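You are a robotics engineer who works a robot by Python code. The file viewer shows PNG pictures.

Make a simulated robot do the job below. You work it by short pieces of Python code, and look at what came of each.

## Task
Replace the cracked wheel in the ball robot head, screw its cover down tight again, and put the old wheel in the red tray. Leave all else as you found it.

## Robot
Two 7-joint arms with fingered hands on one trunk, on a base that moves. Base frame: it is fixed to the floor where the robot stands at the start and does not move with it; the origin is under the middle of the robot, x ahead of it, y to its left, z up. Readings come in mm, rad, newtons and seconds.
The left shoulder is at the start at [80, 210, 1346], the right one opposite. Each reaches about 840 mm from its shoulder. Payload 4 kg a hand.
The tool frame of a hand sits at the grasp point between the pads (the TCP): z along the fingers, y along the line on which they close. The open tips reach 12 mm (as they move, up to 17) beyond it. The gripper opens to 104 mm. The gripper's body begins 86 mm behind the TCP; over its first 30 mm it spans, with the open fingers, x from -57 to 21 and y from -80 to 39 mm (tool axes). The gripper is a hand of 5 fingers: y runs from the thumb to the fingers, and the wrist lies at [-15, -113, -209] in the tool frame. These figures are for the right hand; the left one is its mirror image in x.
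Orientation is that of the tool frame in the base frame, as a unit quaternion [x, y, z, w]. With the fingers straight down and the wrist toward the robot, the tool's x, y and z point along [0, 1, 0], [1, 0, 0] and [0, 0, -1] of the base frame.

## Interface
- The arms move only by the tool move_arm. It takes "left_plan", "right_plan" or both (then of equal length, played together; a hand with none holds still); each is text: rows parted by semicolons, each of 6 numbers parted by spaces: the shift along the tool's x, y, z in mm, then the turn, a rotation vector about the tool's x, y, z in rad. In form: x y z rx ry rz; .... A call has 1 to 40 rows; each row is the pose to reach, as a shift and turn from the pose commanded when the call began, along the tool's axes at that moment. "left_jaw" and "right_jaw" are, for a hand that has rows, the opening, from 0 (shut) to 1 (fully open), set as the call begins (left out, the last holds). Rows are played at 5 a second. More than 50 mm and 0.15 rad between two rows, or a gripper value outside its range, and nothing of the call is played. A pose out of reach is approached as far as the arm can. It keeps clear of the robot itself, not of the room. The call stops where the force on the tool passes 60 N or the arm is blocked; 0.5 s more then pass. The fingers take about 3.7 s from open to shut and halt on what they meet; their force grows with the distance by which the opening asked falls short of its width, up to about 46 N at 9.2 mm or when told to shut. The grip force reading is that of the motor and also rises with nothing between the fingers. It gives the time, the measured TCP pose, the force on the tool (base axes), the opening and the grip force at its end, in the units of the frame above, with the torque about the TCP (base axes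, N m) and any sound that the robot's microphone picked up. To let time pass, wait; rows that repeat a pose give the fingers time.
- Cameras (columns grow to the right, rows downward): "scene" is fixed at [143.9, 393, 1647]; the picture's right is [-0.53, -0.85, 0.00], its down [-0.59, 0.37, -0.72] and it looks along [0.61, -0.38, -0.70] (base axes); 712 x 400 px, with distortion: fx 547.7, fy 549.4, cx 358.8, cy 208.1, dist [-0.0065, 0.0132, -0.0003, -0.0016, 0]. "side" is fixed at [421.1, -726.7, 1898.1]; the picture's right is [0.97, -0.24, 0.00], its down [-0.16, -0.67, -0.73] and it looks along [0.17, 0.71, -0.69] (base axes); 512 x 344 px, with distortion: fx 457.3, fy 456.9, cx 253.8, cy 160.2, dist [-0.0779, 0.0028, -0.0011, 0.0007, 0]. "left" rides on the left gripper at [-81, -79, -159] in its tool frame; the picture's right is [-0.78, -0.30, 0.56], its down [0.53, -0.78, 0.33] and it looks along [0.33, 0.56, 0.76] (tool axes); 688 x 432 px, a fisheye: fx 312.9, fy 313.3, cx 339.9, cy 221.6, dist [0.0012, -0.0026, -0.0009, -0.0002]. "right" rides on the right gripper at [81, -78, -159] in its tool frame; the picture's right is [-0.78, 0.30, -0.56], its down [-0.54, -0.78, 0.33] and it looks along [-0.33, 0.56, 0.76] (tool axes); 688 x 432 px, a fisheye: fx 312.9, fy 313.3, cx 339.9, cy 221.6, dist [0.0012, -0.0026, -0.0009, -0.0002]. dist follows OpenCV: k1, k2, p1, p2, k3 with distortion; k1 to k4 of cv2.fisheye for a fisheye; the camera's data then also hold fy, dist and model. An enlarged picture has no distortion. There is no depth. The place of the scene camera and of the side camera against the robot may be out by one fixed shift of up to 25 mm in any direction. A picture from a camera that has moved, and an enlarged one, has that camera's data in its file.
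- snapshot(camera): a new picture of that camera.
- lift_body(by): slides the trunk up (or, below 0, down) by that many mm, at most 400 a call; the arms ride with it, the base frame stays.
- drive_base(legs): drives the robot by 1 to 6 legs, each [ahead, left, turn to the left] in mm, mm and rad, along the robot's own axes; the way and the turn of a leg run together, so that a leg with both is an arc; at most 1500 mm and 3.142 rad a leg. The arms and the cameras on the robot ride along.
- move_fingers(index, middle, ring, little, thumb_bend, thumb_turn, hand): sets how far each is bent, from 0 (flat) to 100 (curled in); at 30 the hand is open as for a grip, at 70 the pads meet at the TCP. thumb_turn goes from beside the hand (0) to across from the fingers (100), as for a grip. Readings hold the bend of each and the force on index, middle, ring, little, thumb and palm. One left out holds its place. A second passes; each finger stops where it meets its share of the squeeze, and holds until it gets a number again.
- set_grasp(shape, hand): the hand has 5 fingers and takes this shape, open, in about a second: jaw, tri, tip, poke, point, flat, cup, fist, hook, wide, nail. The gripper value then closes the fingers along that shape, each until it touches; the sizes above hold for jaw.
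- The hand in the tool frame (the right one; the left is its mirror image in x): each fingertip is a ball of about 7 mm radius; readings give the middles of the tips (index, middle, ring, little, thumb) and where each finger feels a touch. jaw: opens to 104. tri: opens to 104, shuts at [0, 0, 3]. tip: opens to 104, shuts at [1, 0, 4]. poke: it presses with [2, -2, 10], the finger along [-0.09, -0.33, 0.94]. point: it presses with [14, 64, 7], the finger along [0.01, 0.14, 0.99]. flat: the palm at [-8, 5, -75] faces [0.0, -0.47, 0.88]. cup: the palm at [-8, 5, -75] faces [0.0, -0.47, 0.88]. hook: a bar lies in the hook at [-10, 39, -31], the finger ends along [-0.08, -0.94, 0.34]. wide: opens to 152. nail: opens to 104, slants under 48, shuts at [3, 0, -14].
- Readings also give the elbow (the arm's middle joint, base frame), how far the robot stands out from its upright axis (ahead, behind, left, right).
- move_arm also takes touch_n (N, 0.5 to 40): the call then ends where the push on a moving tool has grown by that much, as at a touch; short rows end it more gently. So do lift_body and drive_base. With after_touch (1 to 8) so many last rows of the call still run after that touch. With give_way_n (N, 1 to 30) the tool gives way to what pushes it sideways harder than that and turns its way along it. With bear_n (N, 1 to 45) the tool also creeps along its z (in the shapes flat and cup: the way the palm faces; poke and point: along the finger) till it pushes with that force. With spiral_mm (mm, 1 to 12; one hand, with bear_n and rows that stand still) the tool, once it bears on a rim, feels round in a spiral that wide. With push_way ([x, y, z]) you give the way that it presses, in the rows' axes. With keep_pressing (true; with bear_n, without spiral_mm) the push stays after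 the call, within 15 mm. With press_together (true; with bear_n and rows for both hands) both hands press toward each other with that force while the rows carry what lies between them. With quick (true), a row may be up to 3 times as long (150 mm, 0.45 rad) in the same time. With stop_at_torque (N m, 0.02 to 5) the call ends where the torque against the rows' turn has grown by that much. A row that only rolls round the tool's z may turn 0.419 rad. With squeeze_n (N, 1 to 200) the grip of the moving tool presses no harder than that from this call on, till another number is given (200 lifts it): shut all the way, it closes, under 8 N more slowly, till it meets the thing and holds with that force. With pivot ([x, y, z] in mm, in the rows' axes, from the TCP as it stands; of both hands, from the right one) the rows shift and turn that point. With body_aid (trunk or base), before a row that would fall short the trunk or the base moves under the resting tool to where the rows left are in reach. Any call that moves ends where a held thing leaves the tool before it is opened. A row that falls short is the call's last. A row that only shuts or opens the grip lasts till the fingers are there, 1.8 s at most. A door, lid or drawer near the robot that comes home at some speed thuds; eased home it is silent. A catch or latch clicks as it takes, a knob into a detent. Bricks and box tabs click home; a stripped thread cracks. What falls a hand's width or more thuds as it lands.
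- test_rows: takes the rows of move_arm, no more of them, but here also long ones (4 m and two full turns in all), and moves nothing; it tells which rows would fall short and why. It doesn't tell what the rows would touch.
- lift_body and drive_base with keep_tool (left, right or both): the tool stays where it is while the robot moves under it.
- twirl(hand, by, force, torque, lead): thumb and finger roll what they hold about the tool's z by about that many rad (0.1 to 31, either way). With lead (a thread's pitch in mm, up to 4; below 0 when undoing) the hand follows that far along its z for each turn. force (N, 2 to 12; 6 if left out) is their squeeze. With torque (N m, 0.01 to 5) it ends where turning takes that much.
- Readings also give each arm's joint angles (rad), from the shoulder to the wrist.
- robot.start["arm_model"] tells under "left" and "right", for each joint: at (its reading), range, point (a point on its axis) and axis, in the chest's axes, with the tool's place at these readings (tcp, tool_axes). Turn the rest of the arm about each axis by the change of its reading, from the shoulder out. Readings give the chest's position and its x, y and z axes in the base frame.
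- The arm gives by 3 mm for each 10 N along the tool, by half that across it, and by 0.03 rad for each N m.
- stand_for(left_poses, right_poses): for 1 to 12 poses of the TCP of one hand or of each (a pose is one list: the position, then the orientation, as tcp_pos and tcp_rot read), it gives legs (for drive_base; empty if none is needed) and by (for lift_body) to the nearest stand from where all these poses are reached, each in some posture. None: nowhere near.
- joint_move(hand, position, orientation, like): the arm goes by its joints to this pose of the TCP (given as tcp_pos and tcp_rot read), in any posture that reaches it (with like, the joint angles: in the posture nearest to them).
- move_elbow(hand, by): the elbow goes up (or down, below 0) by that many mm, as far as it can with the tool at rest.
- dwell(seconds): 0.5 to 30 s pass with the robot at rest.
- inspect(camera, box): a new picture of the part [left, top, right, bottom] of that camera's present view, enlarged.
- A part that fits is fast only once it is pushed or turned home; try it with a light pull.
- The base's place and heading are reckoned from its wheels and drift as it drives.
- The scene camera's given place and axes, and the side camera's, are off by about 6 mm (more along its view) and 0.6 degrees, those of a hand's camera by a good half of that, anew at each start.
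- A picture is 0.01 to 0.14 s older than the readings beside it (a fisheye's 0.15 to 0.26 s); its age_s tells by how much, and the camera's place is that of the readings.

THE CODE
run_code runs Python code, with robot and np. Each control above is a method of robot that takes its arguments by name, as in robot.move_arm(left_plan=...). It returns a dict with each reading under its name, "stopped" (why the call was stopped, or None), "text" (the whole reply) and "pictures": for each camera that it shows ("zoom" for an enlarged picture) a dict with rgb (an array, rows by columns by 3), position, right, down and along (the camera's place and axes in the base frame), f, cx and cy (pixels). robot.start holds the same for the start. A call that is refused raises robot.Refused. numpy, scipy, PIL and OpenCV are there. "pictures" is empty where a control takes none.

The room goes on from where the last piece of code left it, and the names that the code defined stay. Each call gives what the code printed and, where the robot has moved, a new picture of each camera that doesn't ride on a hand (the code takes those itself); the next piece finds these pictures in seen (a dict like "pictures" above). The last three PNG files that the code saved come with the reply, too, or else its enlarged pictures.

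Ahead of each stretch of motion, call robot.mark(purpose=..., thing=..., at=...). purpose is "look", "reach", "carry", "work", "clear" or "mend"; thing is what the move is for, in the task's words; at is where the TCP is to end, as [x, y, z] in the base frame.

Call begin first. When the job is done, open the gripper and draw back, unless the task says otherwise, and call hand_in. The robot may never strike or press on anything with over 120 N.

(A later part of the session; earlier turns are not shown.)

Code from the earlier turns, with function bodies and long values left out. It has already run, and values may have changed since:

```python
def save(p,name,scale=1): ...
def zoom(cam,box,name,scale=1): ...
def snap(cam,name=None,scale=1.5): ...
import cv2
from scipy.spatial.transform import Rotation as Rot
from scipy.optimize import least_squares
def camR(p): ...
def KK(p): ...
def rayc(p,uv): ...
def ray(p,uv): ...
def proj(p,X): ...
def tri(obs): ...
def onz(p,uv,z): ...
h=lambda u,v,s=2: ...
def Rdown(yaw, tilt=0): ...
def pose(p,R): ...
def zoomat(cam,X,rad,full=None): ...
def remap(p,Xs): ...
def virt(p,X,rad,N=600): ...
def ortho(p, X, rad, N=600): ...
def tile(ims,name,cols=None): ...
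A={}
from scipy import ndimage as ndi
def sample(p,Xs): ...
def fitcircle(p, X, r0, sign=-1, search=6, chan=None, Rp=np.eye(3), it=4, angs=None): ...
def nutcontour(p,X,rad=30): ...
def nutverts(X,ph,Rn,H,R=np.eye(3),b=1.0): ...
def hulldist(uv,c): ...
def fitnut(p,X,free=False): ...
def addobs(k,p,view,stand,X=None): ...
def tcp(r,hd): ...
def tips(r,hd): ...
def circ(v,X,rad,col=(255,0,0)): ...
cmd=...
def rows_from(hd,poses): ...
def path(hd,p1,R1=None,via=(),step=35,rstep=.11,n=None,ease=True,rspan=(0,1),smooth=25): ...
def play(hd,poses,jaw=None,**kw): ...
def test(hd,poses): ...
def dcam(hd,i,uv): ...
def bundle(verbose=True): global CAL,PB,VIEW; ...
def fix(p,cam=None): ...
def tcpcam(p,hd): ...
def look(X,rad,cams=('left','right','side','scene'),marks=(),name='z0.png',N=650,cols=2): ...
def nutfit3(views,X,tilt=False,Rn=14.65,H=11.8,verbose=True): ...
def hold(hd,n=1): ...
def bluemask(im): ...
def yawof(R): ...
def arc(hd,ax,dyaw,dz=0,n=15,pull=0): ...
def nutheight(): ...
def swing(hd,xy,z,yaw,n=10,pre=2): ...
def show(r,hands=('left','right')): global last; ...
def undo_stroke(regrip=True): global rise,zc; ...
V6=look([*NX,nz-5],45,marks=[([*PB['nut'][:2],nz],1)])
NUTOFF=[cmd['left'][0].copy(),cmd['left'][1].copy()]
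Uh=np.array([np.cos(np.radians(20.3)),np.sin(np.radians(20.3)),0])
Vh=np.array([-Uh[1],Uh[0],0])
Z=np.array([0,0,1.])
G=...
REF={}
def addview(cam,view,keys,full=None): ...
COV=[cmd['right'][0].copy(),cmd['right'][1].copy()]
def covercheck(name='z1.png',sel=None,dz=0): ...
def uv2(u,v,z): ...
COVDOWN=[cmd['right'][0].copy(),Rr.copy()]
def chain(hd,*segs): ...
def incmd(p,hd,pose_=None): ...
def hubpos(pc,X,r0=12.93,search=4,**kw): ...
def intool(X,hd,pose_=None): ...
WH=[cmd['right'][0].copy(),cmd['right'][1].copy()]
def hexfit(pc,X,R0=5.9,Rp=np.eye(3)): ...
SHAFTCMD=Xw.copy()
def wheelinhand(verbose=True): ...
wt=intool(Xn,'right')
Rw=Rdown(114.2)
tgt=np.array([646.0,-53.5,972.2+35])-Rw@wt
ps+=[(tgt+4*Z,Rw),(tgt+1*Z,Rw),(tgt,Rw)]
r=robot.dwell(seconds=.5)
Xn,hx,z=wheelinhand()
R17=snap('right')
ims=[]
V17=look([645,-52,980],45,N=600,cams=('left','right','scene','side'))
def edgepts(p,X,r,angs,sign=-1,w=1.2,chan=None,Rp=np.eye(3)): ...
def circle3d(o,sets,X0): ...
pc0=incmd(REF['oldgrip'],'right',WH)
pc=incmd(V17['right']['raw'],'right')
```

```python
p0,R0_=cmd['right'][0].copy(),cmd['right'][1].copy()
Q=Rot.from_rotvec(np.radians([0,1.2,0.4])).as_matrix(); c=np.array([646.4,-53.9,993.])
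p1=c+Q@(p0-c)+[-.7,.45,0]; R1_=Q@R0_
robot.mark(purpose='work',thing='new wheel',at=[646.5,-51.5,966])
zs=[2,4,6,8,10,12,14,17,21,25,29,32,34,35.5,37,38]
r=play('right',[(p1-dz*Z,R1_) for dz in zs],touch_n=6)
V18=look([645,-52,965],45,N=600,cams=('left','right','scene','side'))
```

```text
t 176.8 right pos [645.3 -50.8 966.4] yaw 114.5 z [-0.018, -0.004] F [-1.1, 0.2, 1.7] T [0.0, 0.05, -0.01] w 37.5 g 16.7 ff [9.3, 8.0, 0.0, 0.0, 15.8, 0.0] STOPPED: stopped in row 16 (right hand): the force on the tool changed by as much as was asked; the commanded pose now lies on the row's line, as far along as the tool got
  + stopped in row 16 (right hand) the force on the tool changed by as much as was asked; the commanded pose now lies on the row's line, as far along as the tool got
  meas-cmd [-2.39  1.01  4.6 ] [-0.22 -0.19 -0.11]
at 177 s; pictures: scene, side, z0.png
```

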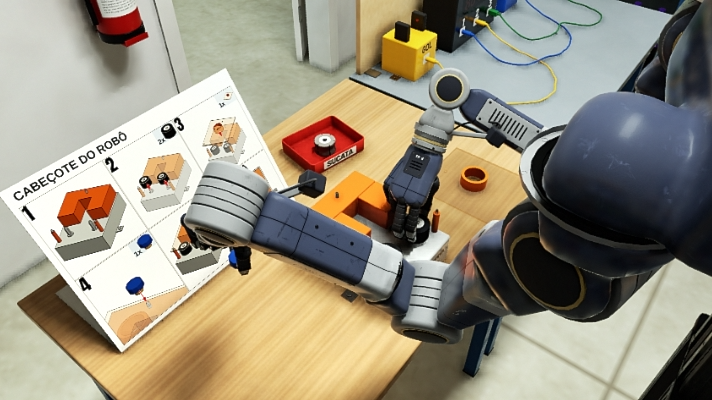

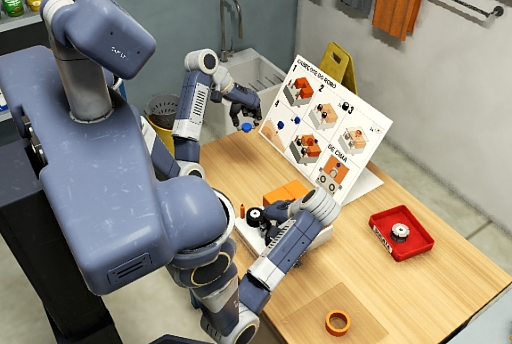

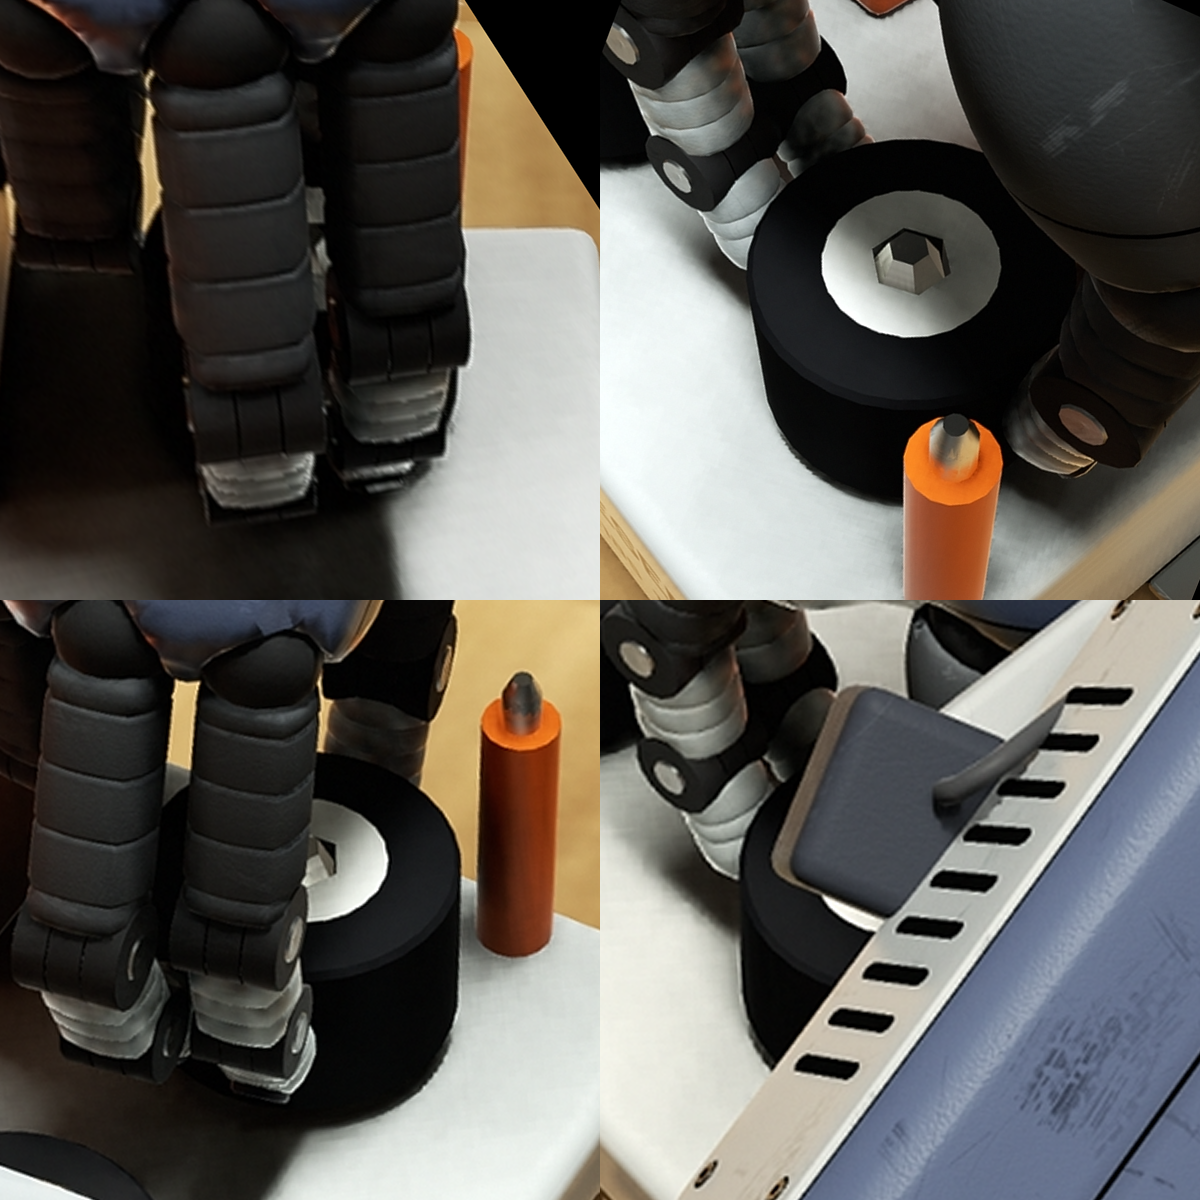

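```python
cmd['right'][0][2]=964.6
Xn,hx,z=wheelinhand(); pc=incmd(z,'right'); q,e=circle3d(pc['position'],[(edgepts(pc,Xn,12.95,np.arange(0,360,1.)),12.95,0)],Xn); print(q,e)
zz=zoomat('right',G['pinR'],15,fix(snap('right'),'right'))
Xp,e=hubpos(incmd(zz,'right'),[637,-91,984.2],5.89,chan=[1,0,-1],angs=np.arange(-180,10,3)); print('new-post',q[:3]-Xp)
Xp0,e=hubpos(incmd(REF['pinRgrip'],'right',WH),[637,-91,984.2],5.89,chan=[1,0,-1],angs=np.arange(-180,10,3)); print('old-post',SHAFTCMD-Xp0)
a=np.arange(-200,-70,2)
print(fitcircle(fix(V18['scene']['raw']),PB['old'],12.95,search=2,angs=a),fitcircle(fix(A['old','scene']),PB['old'],12.95,search=2,angs=a))
tile([virt(pc,Xn,16,500),virt(pc0,SHAFTCMD,16,500)],'z0.png')
```

```text
wheel cmd [645.48 -53.42 971.94] tool [ 2.82 -0.48 -7.3 ] e 0.040 hex (np.float64(48.90185185185185), np.float64(20.0))
[645.5  -53.37 971.87   0.1    0.18] 0.03260327023257403
new-post [  8.24  37.88 -13.06]
old-post [  8.32  37.39 -12.07]
(array([644.76, -52.05, 973.75]), np.float64(12.937974647967506), np.float64(0.03967637681933667)) (array([644.58, -51.74, 973.75]), np.float64(12.963841210762597), np.float64(0.0388278944443492))
at 177 s; pictures: z0.png
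```

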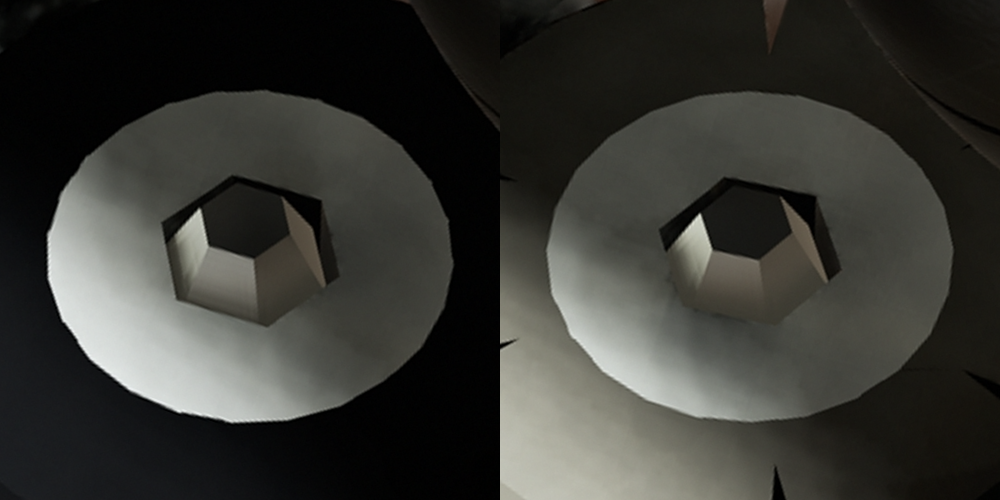

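```python
robot.mark(purpose='clear',thing='new wheel',at=[646,-51,1025])
r=play('right',hold('right',1),jaw=61/104)
if r['right_gripper_width']>56 and max(r['right_finger forces'])<1:
    p0=cmd['right'][0].copy(); R1_=cmd['right'][1].copy()
    r=play('right',[(p0+dz*Z,R1_) for dz in (6,20,40)])
    robot.mark(purpose='reach',thing='cover',at=[740,-279,902])
    tgt=COVDOWN[0]+[0,0,1.0]
    ps=chain('right',lambda:path('right',tgt+22*Z,COVDOWN[1],via=[p0+72*Z,[*tgt[:2],1015]],step=40,rstep=.14,rspan=(.08,.85),smooth=28))
    ps+=[(tgt+dz*Z,COVDOWN[1]) for dz in (10,3,0,0)]
    r=play('right',ps,jaw=71/104)
    def ringinhand(pose_=None,z=None):
        pose_=pose_ or cmd['right']; pp,RR=pose_; X0=pp+RR@[0,0,-7.5]
        if z is None: z=zoomat('right',X0,40,incmd(snap('right'),'right'))
        pc=incmd(z,'right',pose_); X,e=hubpos(pc,X0,21.83,sign=1,chan=[1,0,0],angs=np.arange(20,220,2),search=5); print('ring in tool',intool(X,'right',pose_),e); return intool(X,'right',pose_),z
    rt,z=ringinhand(); ringinhand(COVDOWN,REF['ringdown']); ringinhand(COV,REF['ring','right'])
    snap('right','r.png')
```

```text
t 178.3 right pos [645.6 -51.2 965.9] yaw 114.5 z [-0.018, -0.004] F [-0.47, 0.23, 0.79] T [0.01, 0.0, -0.02] w 60.9 g 0.1 ff [0.0, 0.0, 0.1, 0.0, 0.1, 0.1] 
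  meas-cmd [-2.09  0.61  1.3 ] [-0.22 -0.19 -0.11]
t 179.3 right pos [ 646.3  -49.9 1006.2] yaw 114.5 z [-0.021, 0.004] F [1.3, 0.6, 0.3] T [0.02, -0.02, 0.0] w 60.9 g 0.0 ff [0.0, 0.0, 0.0, 0.0, 0.1, 0.0] 
  meas-cmd [-1.39  1.91  1.6 ] [ 0.21  0.02 -0.12]
t 184.3 right pos [ 739.8 -278.   902.8] yaw 20.4 z [-0.001, -0.002] F [0.7, 0.5, 0.0] T [-0.03, 0.0, 0.03] w 70.6 g 0.0 ff [0.0, 0.0, 0.0, 0.0, 0.0, 0.1] 
  meas-cmd [-1.46  2.23  2.8 ] [-0.09  0.07  0.06]
ring in tool [-0.62 -0.08 -4.97] 0.038113336683512244
ring in tool [ 0.47 -0.63 -6.84] 0.03925548106338361
ring in tool [ 0.27 -0.33 -6.88] 0.04041786794681457
at 184 s; pictures: scene, side, r.png
```

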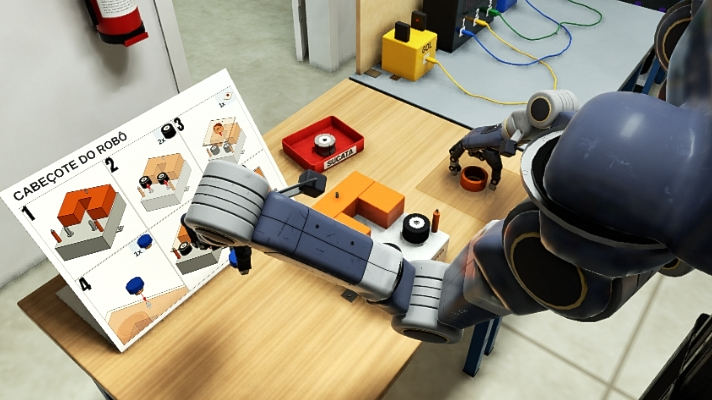

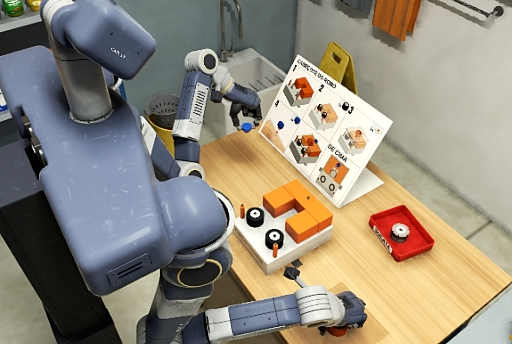

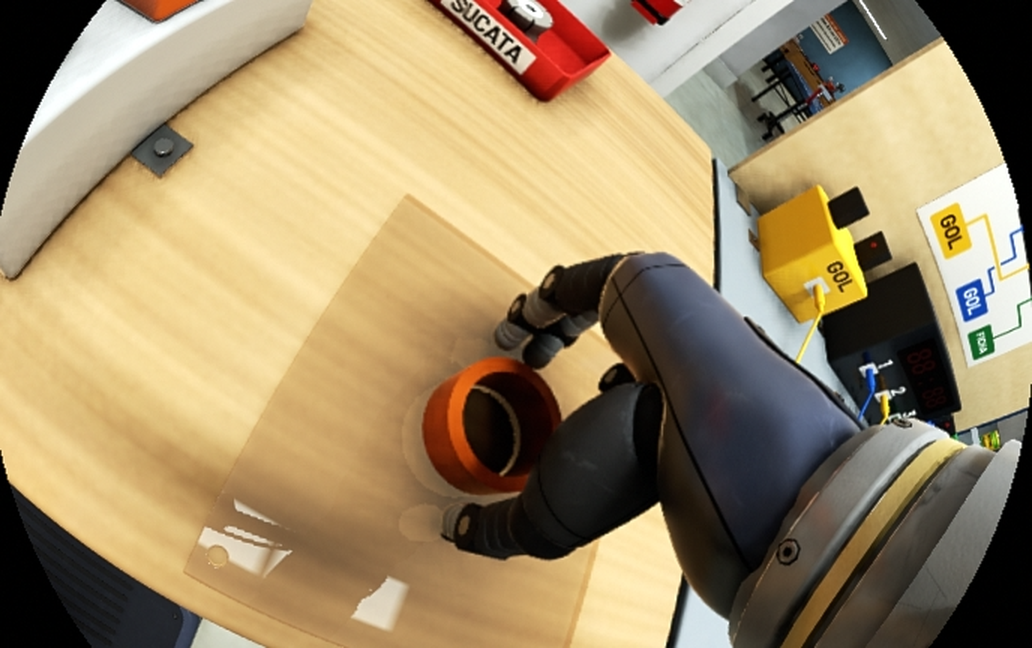

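```python
p0,Rr=cmd['right'][0].copy(),cmd['right'][1].copy(); p1=p0+Rr@[-1.0,.4,2.0]
r=play('right',[(p1,Rr)]*7,jaw=0,squeeze_n=16); print(r['right_fingertips'])
rt,z=ringinhand()
if r['right_grasp_force']>10 and min(r['right_finger forces'][:2])>3:
    robot.mark(purpose='carry',thing='cover',at=[701,15,1006])
    tgt=COV[0]+[0.2,-1.0,17]
    ps=chain('right',lambda:path('right',tgt+9*Z,COV[1],via=[[*p1[:2],1036],tgt+[0,-12,27]],step=40,smooth=32))
    ps+=[(tgt+dz*Z,COV[1]) for dz in (3,0,0)]
    print(np.array([[p@Uh,p@Vh,p[2]] for p,R in ps]))
    r=play('right',ps); rt,z=ringinhand()
    R19=snap('right','r.png')
```

```text
t 186.2 right pos [ 739.6 -278.5  900.1] yaw 20.4 z [-0.001, -0.002] F [-0.27, -0.37, 0.07] T [0.01, -0.03, -0.04] w 46.7 g 16.1 ff [6.8, 7.4, 0.1, 0.1, 14.8, 0.0] 
  meas-cmd [-2.39  2.53  2.1 ] [-0.09  0.07  0.06]
[[8.4, 28.3, 4.2], [-9.4, 28.3, 3.4], [-23.8, -7.2, -58.4], [-34.3, -8.0, -65.2], [-0.7, -34.5, 2.8]]
ring in tool [ 0.48 -2.15 -8.62] 0.04048704654011637
[[ 598.4  -521.    913.28]
 [ 598.4  -521.    934.75]
 [ 598.4  -521.    961.44]
 [ 598.4  -520.98  992.39]
 [ 598.99 -518.27 1024.03]
 [ 604.28 -494.02 1037.02]
 [ 612.32 -457.12 1039.09]
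 [ 620.52 -419.48 1040.91]
 [ 628.62 -382.3  1042.71]
 [ 636.41 -346.51 1044.44]
 [ 643.7  -313.04 1046.06]
 [ 650.29 -282.83 1047.51]
 [ 655.93 -257.45 1047.48]
 [ 660.32 -240.39 1041.  ]
 [ 663.34 -230.77 1031.5 ]
 [ 663.34 -230.77 1025.5 ]
 [ 663.34 -230.77 1022.5 ]
 [ 663.34 -230.77 1022.5 ]]
t 189.9 right pos [ 700.3   15.  1025.1] yaw 20.4 z [0.0, -0.003] F [0.1, 0.1, -2.7] T [0.01, -0.02, 0.0] w 45.8 g 16.3 ff [7.4, 7.9, 0.0, 0.0, 15.1, 0.1] 
  meas-cmd [-1.9  1.3  2.6] [-0.16 -0.03  0.06]
ring in tool [-2.5   0.41 -1.53] 0.11133713464083428
at 190 s; pictures: scene, side, r.png
```

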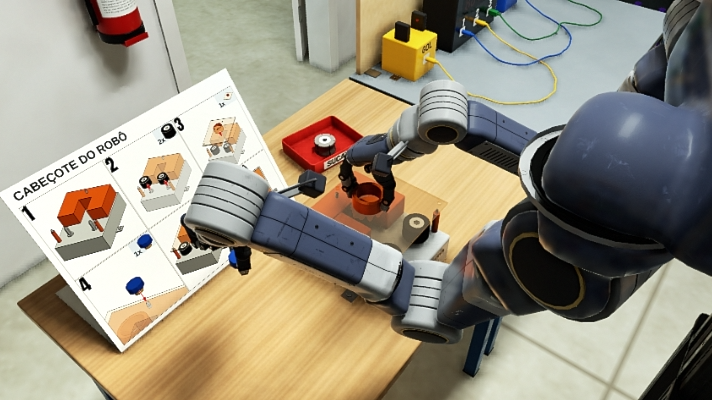

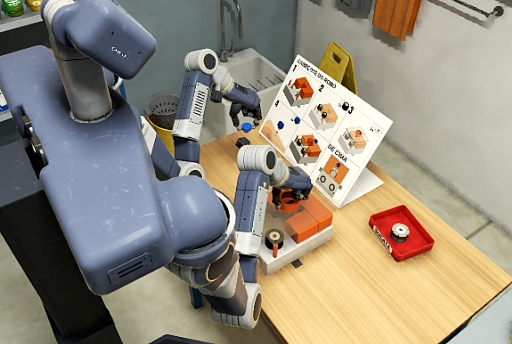

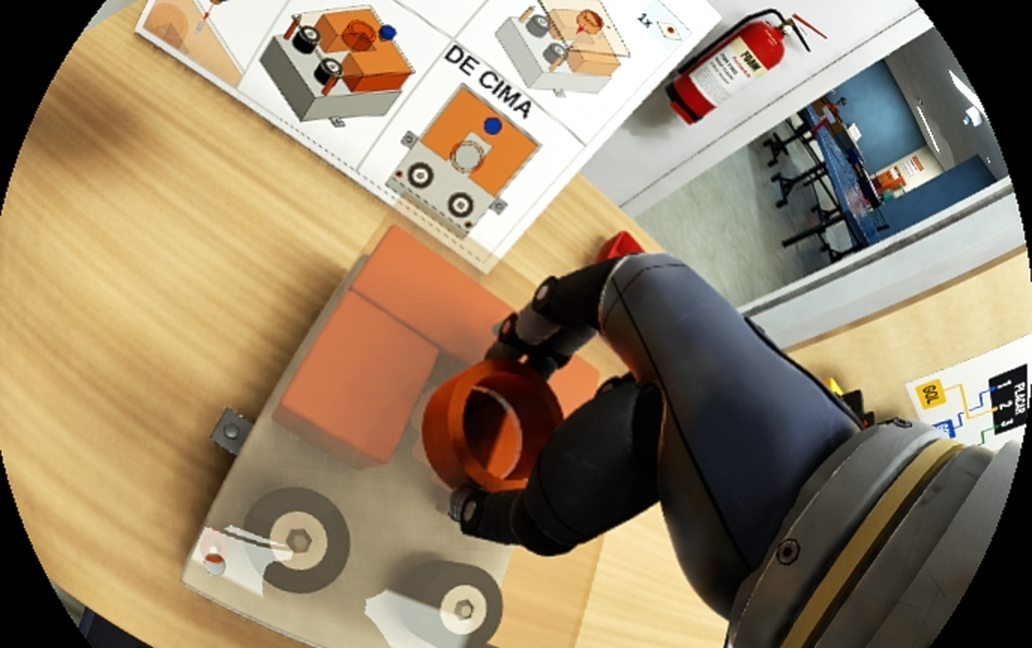

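```python
PIN={'pinL':np.array([584.6,52.6,995.2]),'pinR':np.array([636.4,-88.0,995.2]),'stud':PB['stud'].copy()}
def holeviews(sel,dz=6,rad=15,N=450,name='z0.png',cols=3):
    out={};ims=[]
    for k,c in sel:
        X=PIN[k]+dz*Z; zf=fix(zoomat(c,X,rad*1.4,fix(snap(c),c))); v=virt(zf,X,rad,N); out[k,c]=v; im=v['rgb'].copy()
        cv2.putText(im,k+' '+c,(5,18),0,.6,(255,0,0),2); ims.append(im)
    tile(ims,name,cols); return out
SEL=[('pinL','left'),('pinL','right'),('pinR','left'),('pinR','scene'),('pinR','side'),('pinR','right'),('stud','left'),('stud','scene'),('stud','side')]
SEL=[s for s in SEL if s!=('pinR','right')]
HV=holeviews(SEL)
```

```text
at 190 s; pictures: z0.png
```

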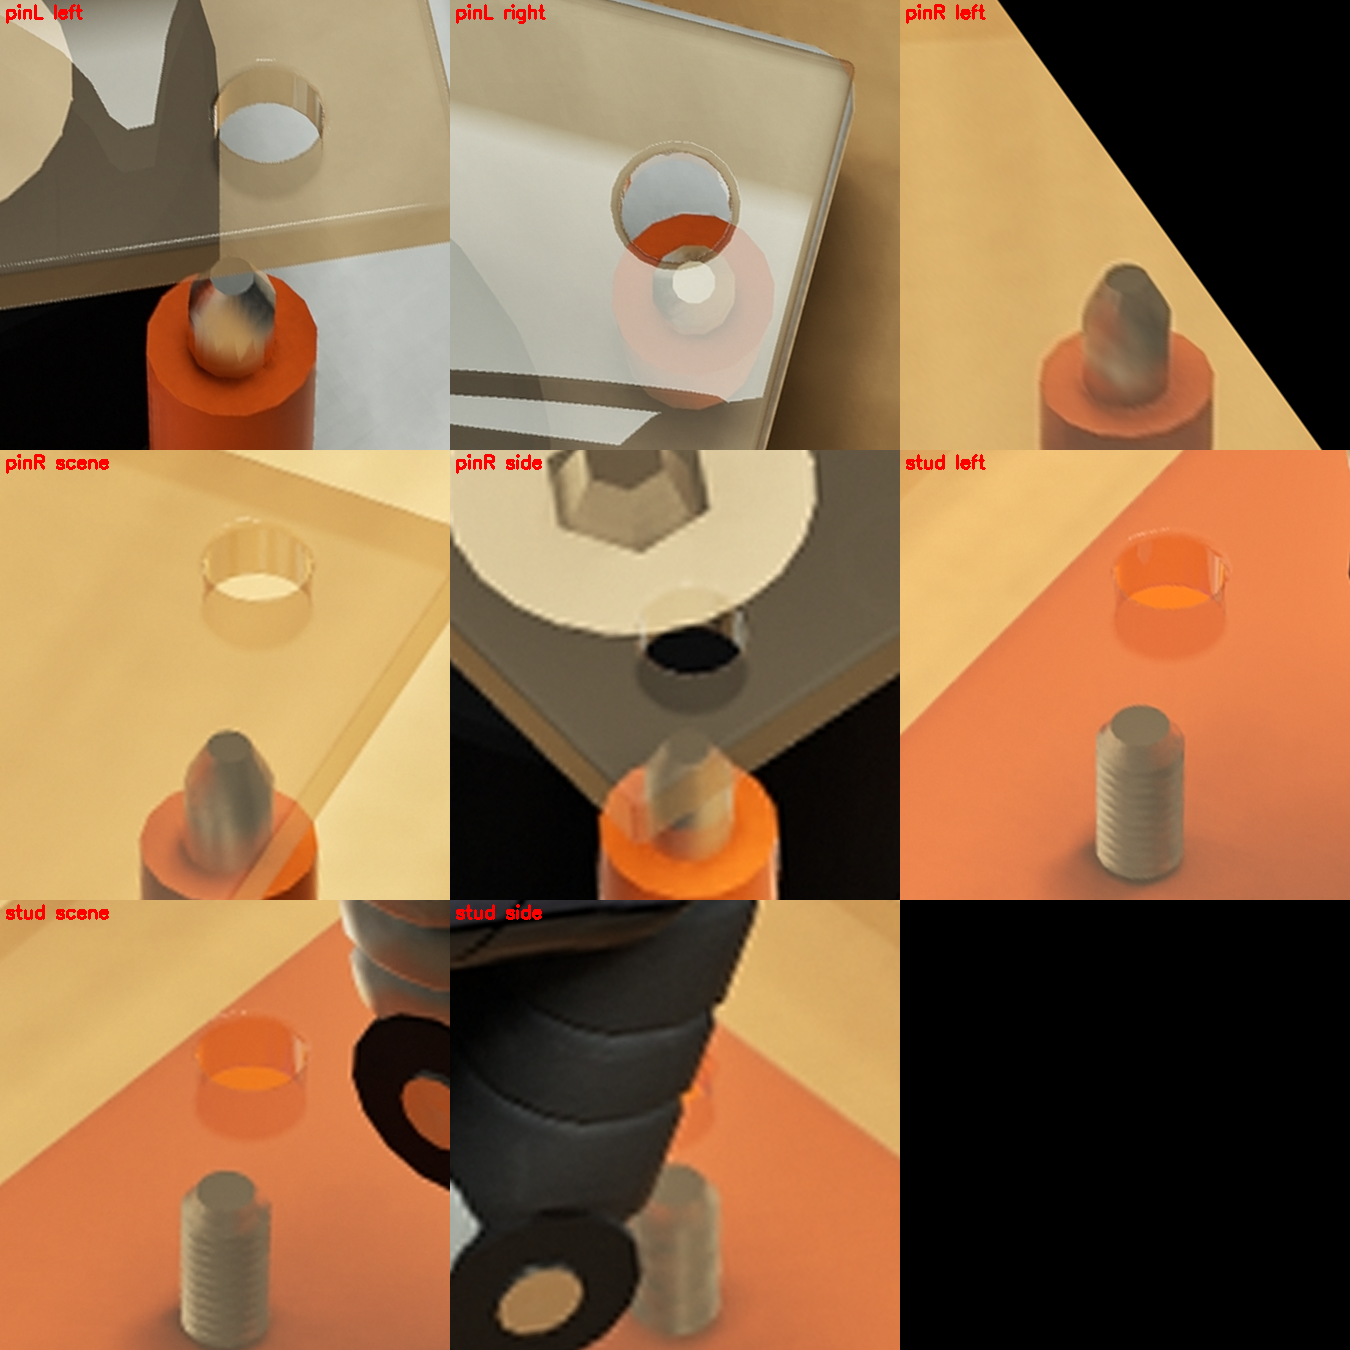

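```python
def solvecover(HV,picks):
    c0=np.mean(list(PIN.values()),0)
    def f(q):
        Q=Rot.from_rotvec(np.radians(q[3:])).as_matrix(); out=[]
        for (k,c),(tip,hole) in picks.items():
            v=HV[k,c]; H=np.array([*PIN[k][:2],986.9]); H=c0+Q@(H-c0)+q[:3]
            out+=list((proj(v,H)-proj(v,PIN[k]))-(np.array(hole)-tip))
        return np.array(out)
    s=least_squares(f,[0,0,15,0,0,0]); print('shift',s.x[:3],'turn',s.x[3:],'res',s.fun)
    Q=Rot.from_rotvec(np.radians(s.x[3:])).as_matrix()
    for k in PIN: H=np.array([*PIN[k][:2],986.9]); print(k,c0+Q@(H-c0)+s.x[:3]-H)
    return c0,s.x
picks={('pinL','left'):((232,277),(268,133)),('pinL','right'):((244,283),(227,207)),('pinR','scene'):((228,297),(258,137)),('pinR','side'):((239,296),(242,199)),('stud','left'):((240,276),(270,147)),('stud','scene'):((226,290),(251,178)),('stud','side'):((226,285),(210,193))}
print(tri([(HV['pinR','scene'],(228,297)),(HV['pinR','side'],(239,296))]),tri([(HV['stud','scene'],(226,290)),(HV['stud','side'],(226,285))]))
c0,q=solvecover(HV,picks)
```

```text
(array([637.05, -88.75, 993.65]), array([0.17, 0.17])) (array([763.72,  38.74, 996.55]), array([0.06, 0.06]))
shift [-1.28 -2.08 22.06] turn [0.13 0.62 0.47] res [-1.19 -0.53 -1.32  2.24  1.24 -1.23 -1.24  1.47  0.07  9.28  3.34 -5.08  0.13 -4.73]
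pinL [-1.79 -2.7  23.02]
pinR [-0.63 -2.26 22.12]
stud [-1.69 -1.21 21.05]
at 190 s; pictures: none, as the robot has not moved
```

```python
PIN['pinR']=np.array([637.05,-88.75,993.65]); PIN['pinL'][2]=993.65
c0,q=solvecover(HV,picks)
def correct(c0,q,height):
    p0,R0_=cmd['right']; Qi=Rot.from_rotvec(np.radians(q[3:])).as_matrix().T
    return c0+Qi@(p0-q[:3]-c0)+height*Z,Qi@R0_
p1,R1_=correct(c0,q,13.5); print(p1-cmd['right'][0])
r=play('right',path('right',p1,R1_,n=3)+[(p1,R1_)])
HV=holeviews(SEL,dz=3,rad=12)
```

```text
shift [-1.36 -2.11 21.09] turn [0.35 0.15 0.48] res [-1.07 -0.65 -1.17  2.46  1.19 -1.22 -1.08  1.49  0.15  9.27  3.41 -5.08  0.06 -4.72]
pinL [-1.8  -2.71 21.62]
pinR [-0.63 -2.26 20.6 ]
stud [-1.7  -1.21 21.05]
[ 1.46  1.8  -7.57]
t 190.8 right pos [ 701.1   16.6 1016.5] yaw 20.0 z [-0.001, -0.002] F [0.1, 0.4, -1.5] T [0.03, -0.06, -0.01] w 45.8 g 15.8 ff [7.4, 7.9, 0.0, 0.0, 15.1, 0.0] 
  meas-cmd [-2.56  1.1   1.57] [0.26 0.22 0.13]
at 191 s; pictures: scene, side, z0.png
```

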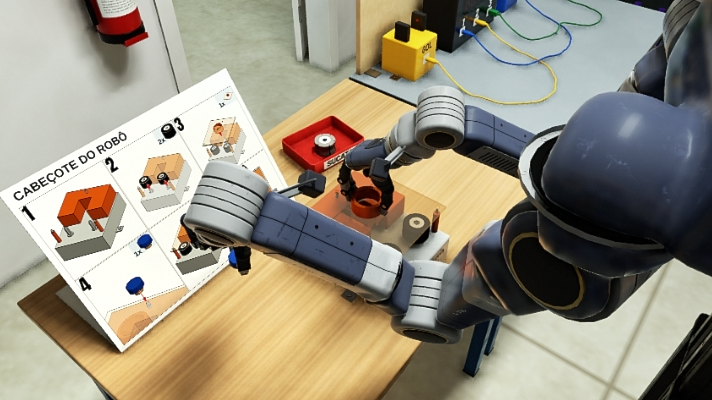

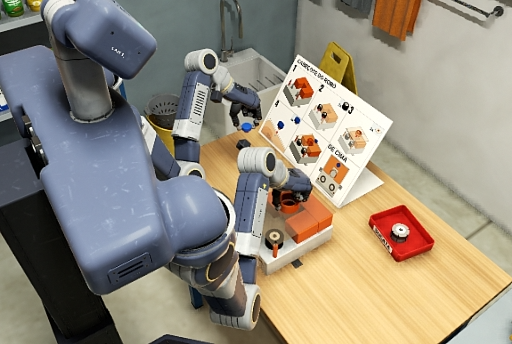

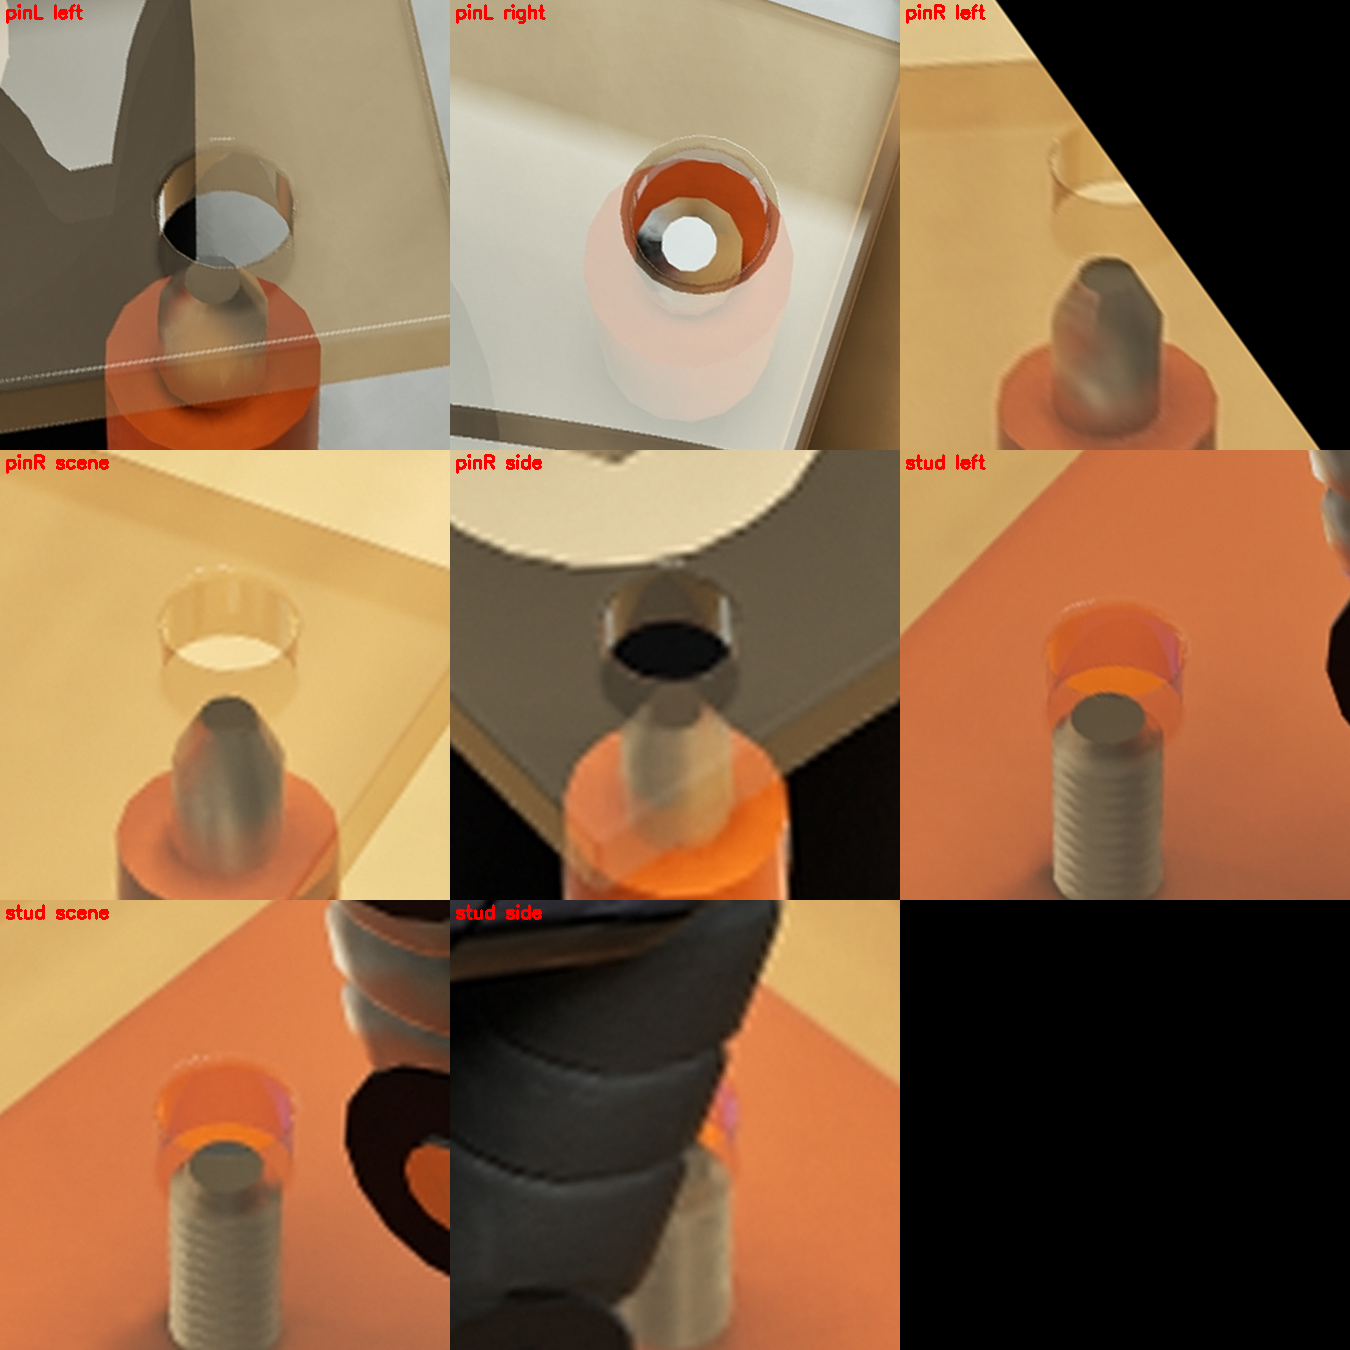

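```python
picks={('pinL','left'):((212,280),(226,230)),('pinL','right'):((239,243),(250,218)),('pinR','scene'):((229,264),(229,202)),('pinR','side'):((226,256),(221,201)),('stud','left'):((208,268),(216,231)),('stud','scene'):((225,266),(226,238))}
c0,q=solvecover(HV,picks)
q[3:5]=0
p1,R1_=correct(c0,q,0)
robot.mark(purpose='work',thing='cover',at=[701.5,16.5,1004])
r=play('right',[(p1+dz*Z,R1_) for dz in (11.5,10,8.5,7,5,3,1.5,0.3,-0.8,-1.6)],touch_n=7)
HV=holeviews(SEL,dz=-4,rad=12)
```

```text
shift [-0.66  0.1  12.2 ] turn [ 0.25 -0.21  0.14] res [ 0.34 -0.16 -2.87  0.59  4.45 -0.46 -2.85  0.61 -5.41  4.5  -0.5  -4.55]
pinL [-0.76 -0.06 12.14]
pinR [-0.42  0.07 11.72]
stud [-0.73  0.38 12.75]
t 193.8 right pos [ 702.5   17.5 1005.6] yaw 20.0 z [0.003, -0.01] F [-1.3, -1.1, 0.7] T [0.02, 0.04, -0.03] w 45.7 g 15.9 ff [7.7, 7.8, 0.0, 0.1, 16.3, 0.0] STOPPED: stopped in row 10 (right hand): the force on the tool changed by as much as was asked; the commanded pose now lies on the row's line, as far along as the tool got
  + stopped in row 10 (right hand) the force on the tool changed by as much as was asked; the commanded pose now lies on the row's line, as far along as the tool got
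  meas-cmd [-1.86  2.2   4.47] [-0.19 -0.02  0.27]
at 194 s; pictures: scene, side, z0.png
```

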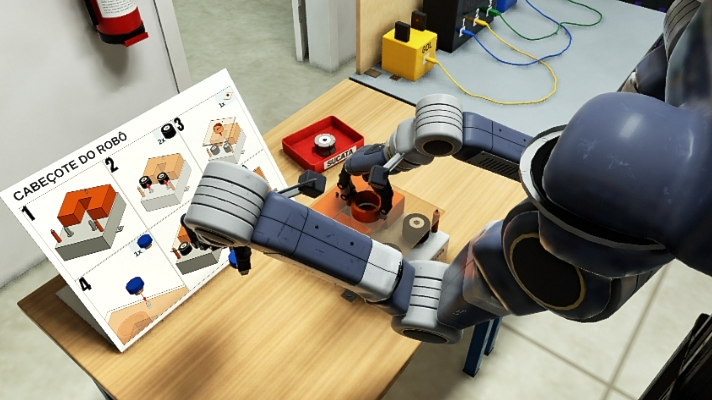

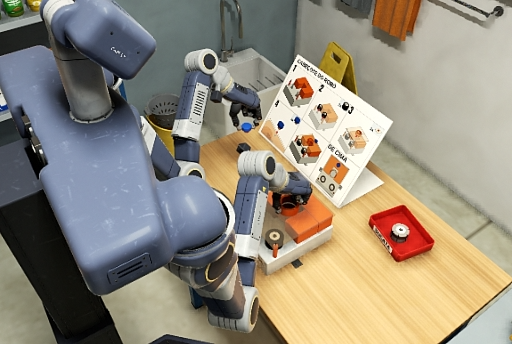

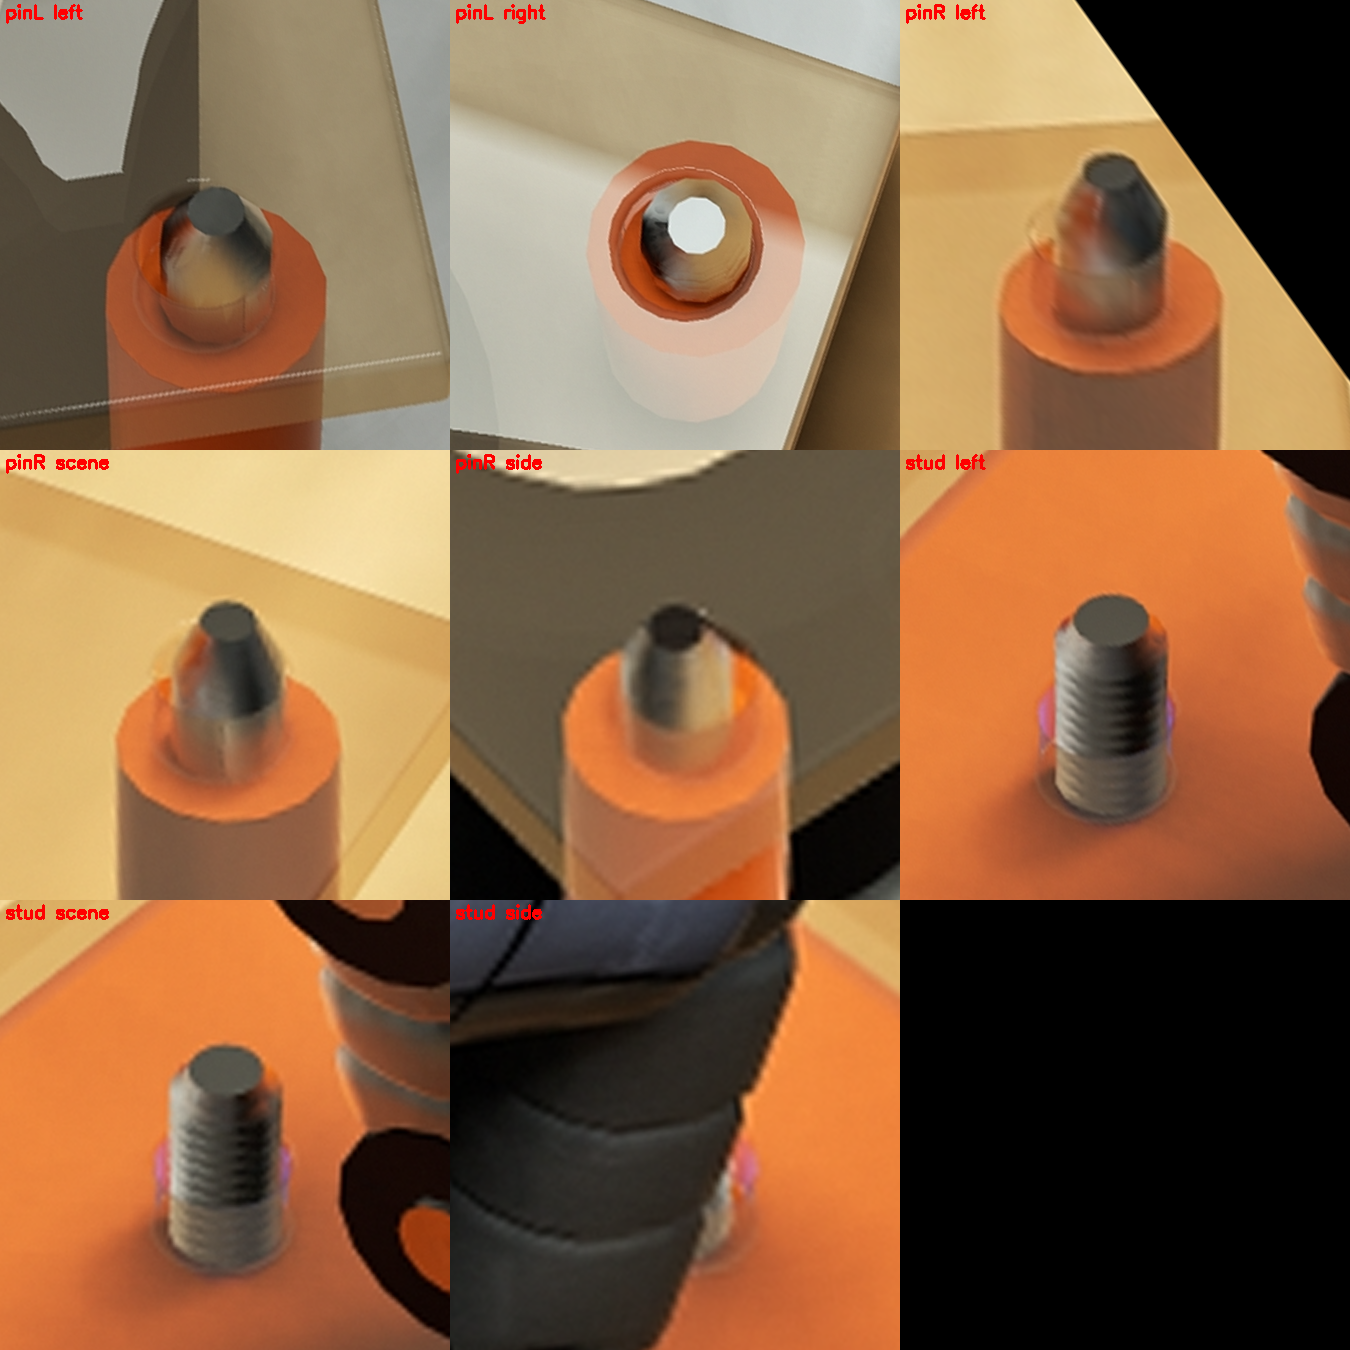

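```python
cmd['right'][0][2]=1003.0
robot.mark(purpose='clear',thing='cover',at=[820,-270,1080])
r=play('right',hold('right',1),jaw=68/104); show(r,('left',)); print(r['left_fingertips'])
def nutinhand(z=None,pose_=None):
    pose_=pose_ or cmd['left']; pp,RR=pose_; X0=pp+RR@[0,0,-2.5]
    if z is None: z=zoomat('left',X0-5*Z,36,incmd(snap('left'),'left'))
    q=nutfit3([incmd(z,'left',pose_)],X0,tilt=True,Rn=14.8,H=12,verbose=True)
    print('  in tool',intool(q[:3],'left',pose_),'tilt (tool axes)',RR.T@np.degrees([q[4],q[5],0])); return q,z
q,z=nutinhand(); nutinhand(V6['left']['raw'],NUTOFF)
pl=tcp(r,'left')[0]
V20=look(pl-5*Z,40,cams=('left','side','scene'),N=450,cols=3)
covercheck()
```

```text
t 195.3 right pos [ 703.4   17.7 1004.1] yaw 20.0 z [0.004, -0.008] F [-0.34, 0.24, 0.65] T [0.02, 0.01, 0.0] w 68.1 g 0.1 ff [0.1, 0.0, 0.1, 0.1, 0.1, 0.0] 
  meas-cmd [-0.96  2.4   1.1 ] [-0.1  -0.09  0.27]
t 195.3 left pos [ 644.4  266.8 1080.6] yaw -4.9 z [-0.0, -0.003] F [-0.03, 0.13, -0.36] T [-0.01, 0.0, 0.02] w 26.3 g 8.7 ff [7.3, 0.0, 0.1, 0.0, 7.3, 0.0] 
[[1.1, 18.3, 3.5], [7.9, -1.5, -58.4], [25.6, -4.4, -65.1], [37.0, -5.2, -70.7], [-0.2, -20.4, 3.3]]
nut top [ 644.91  263.13 1083.65] ph 20.8 tilt [0.86 0.07] res 0.38
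  in tool [-1.87  0.08 -3.65] tilt (tool axes) [0.14 0.85 0.  ]
nut top [ 764.33   37.88 1016.78] ph 11.0 tilt [3.31 0.76] res 0.71
  in tool [-1.98 -0.16 -2.74] tilt (tool axes) [-0.42  3.37  0.  ]
at 195 s; pictures: scene, side, z0.png, z1.png
```

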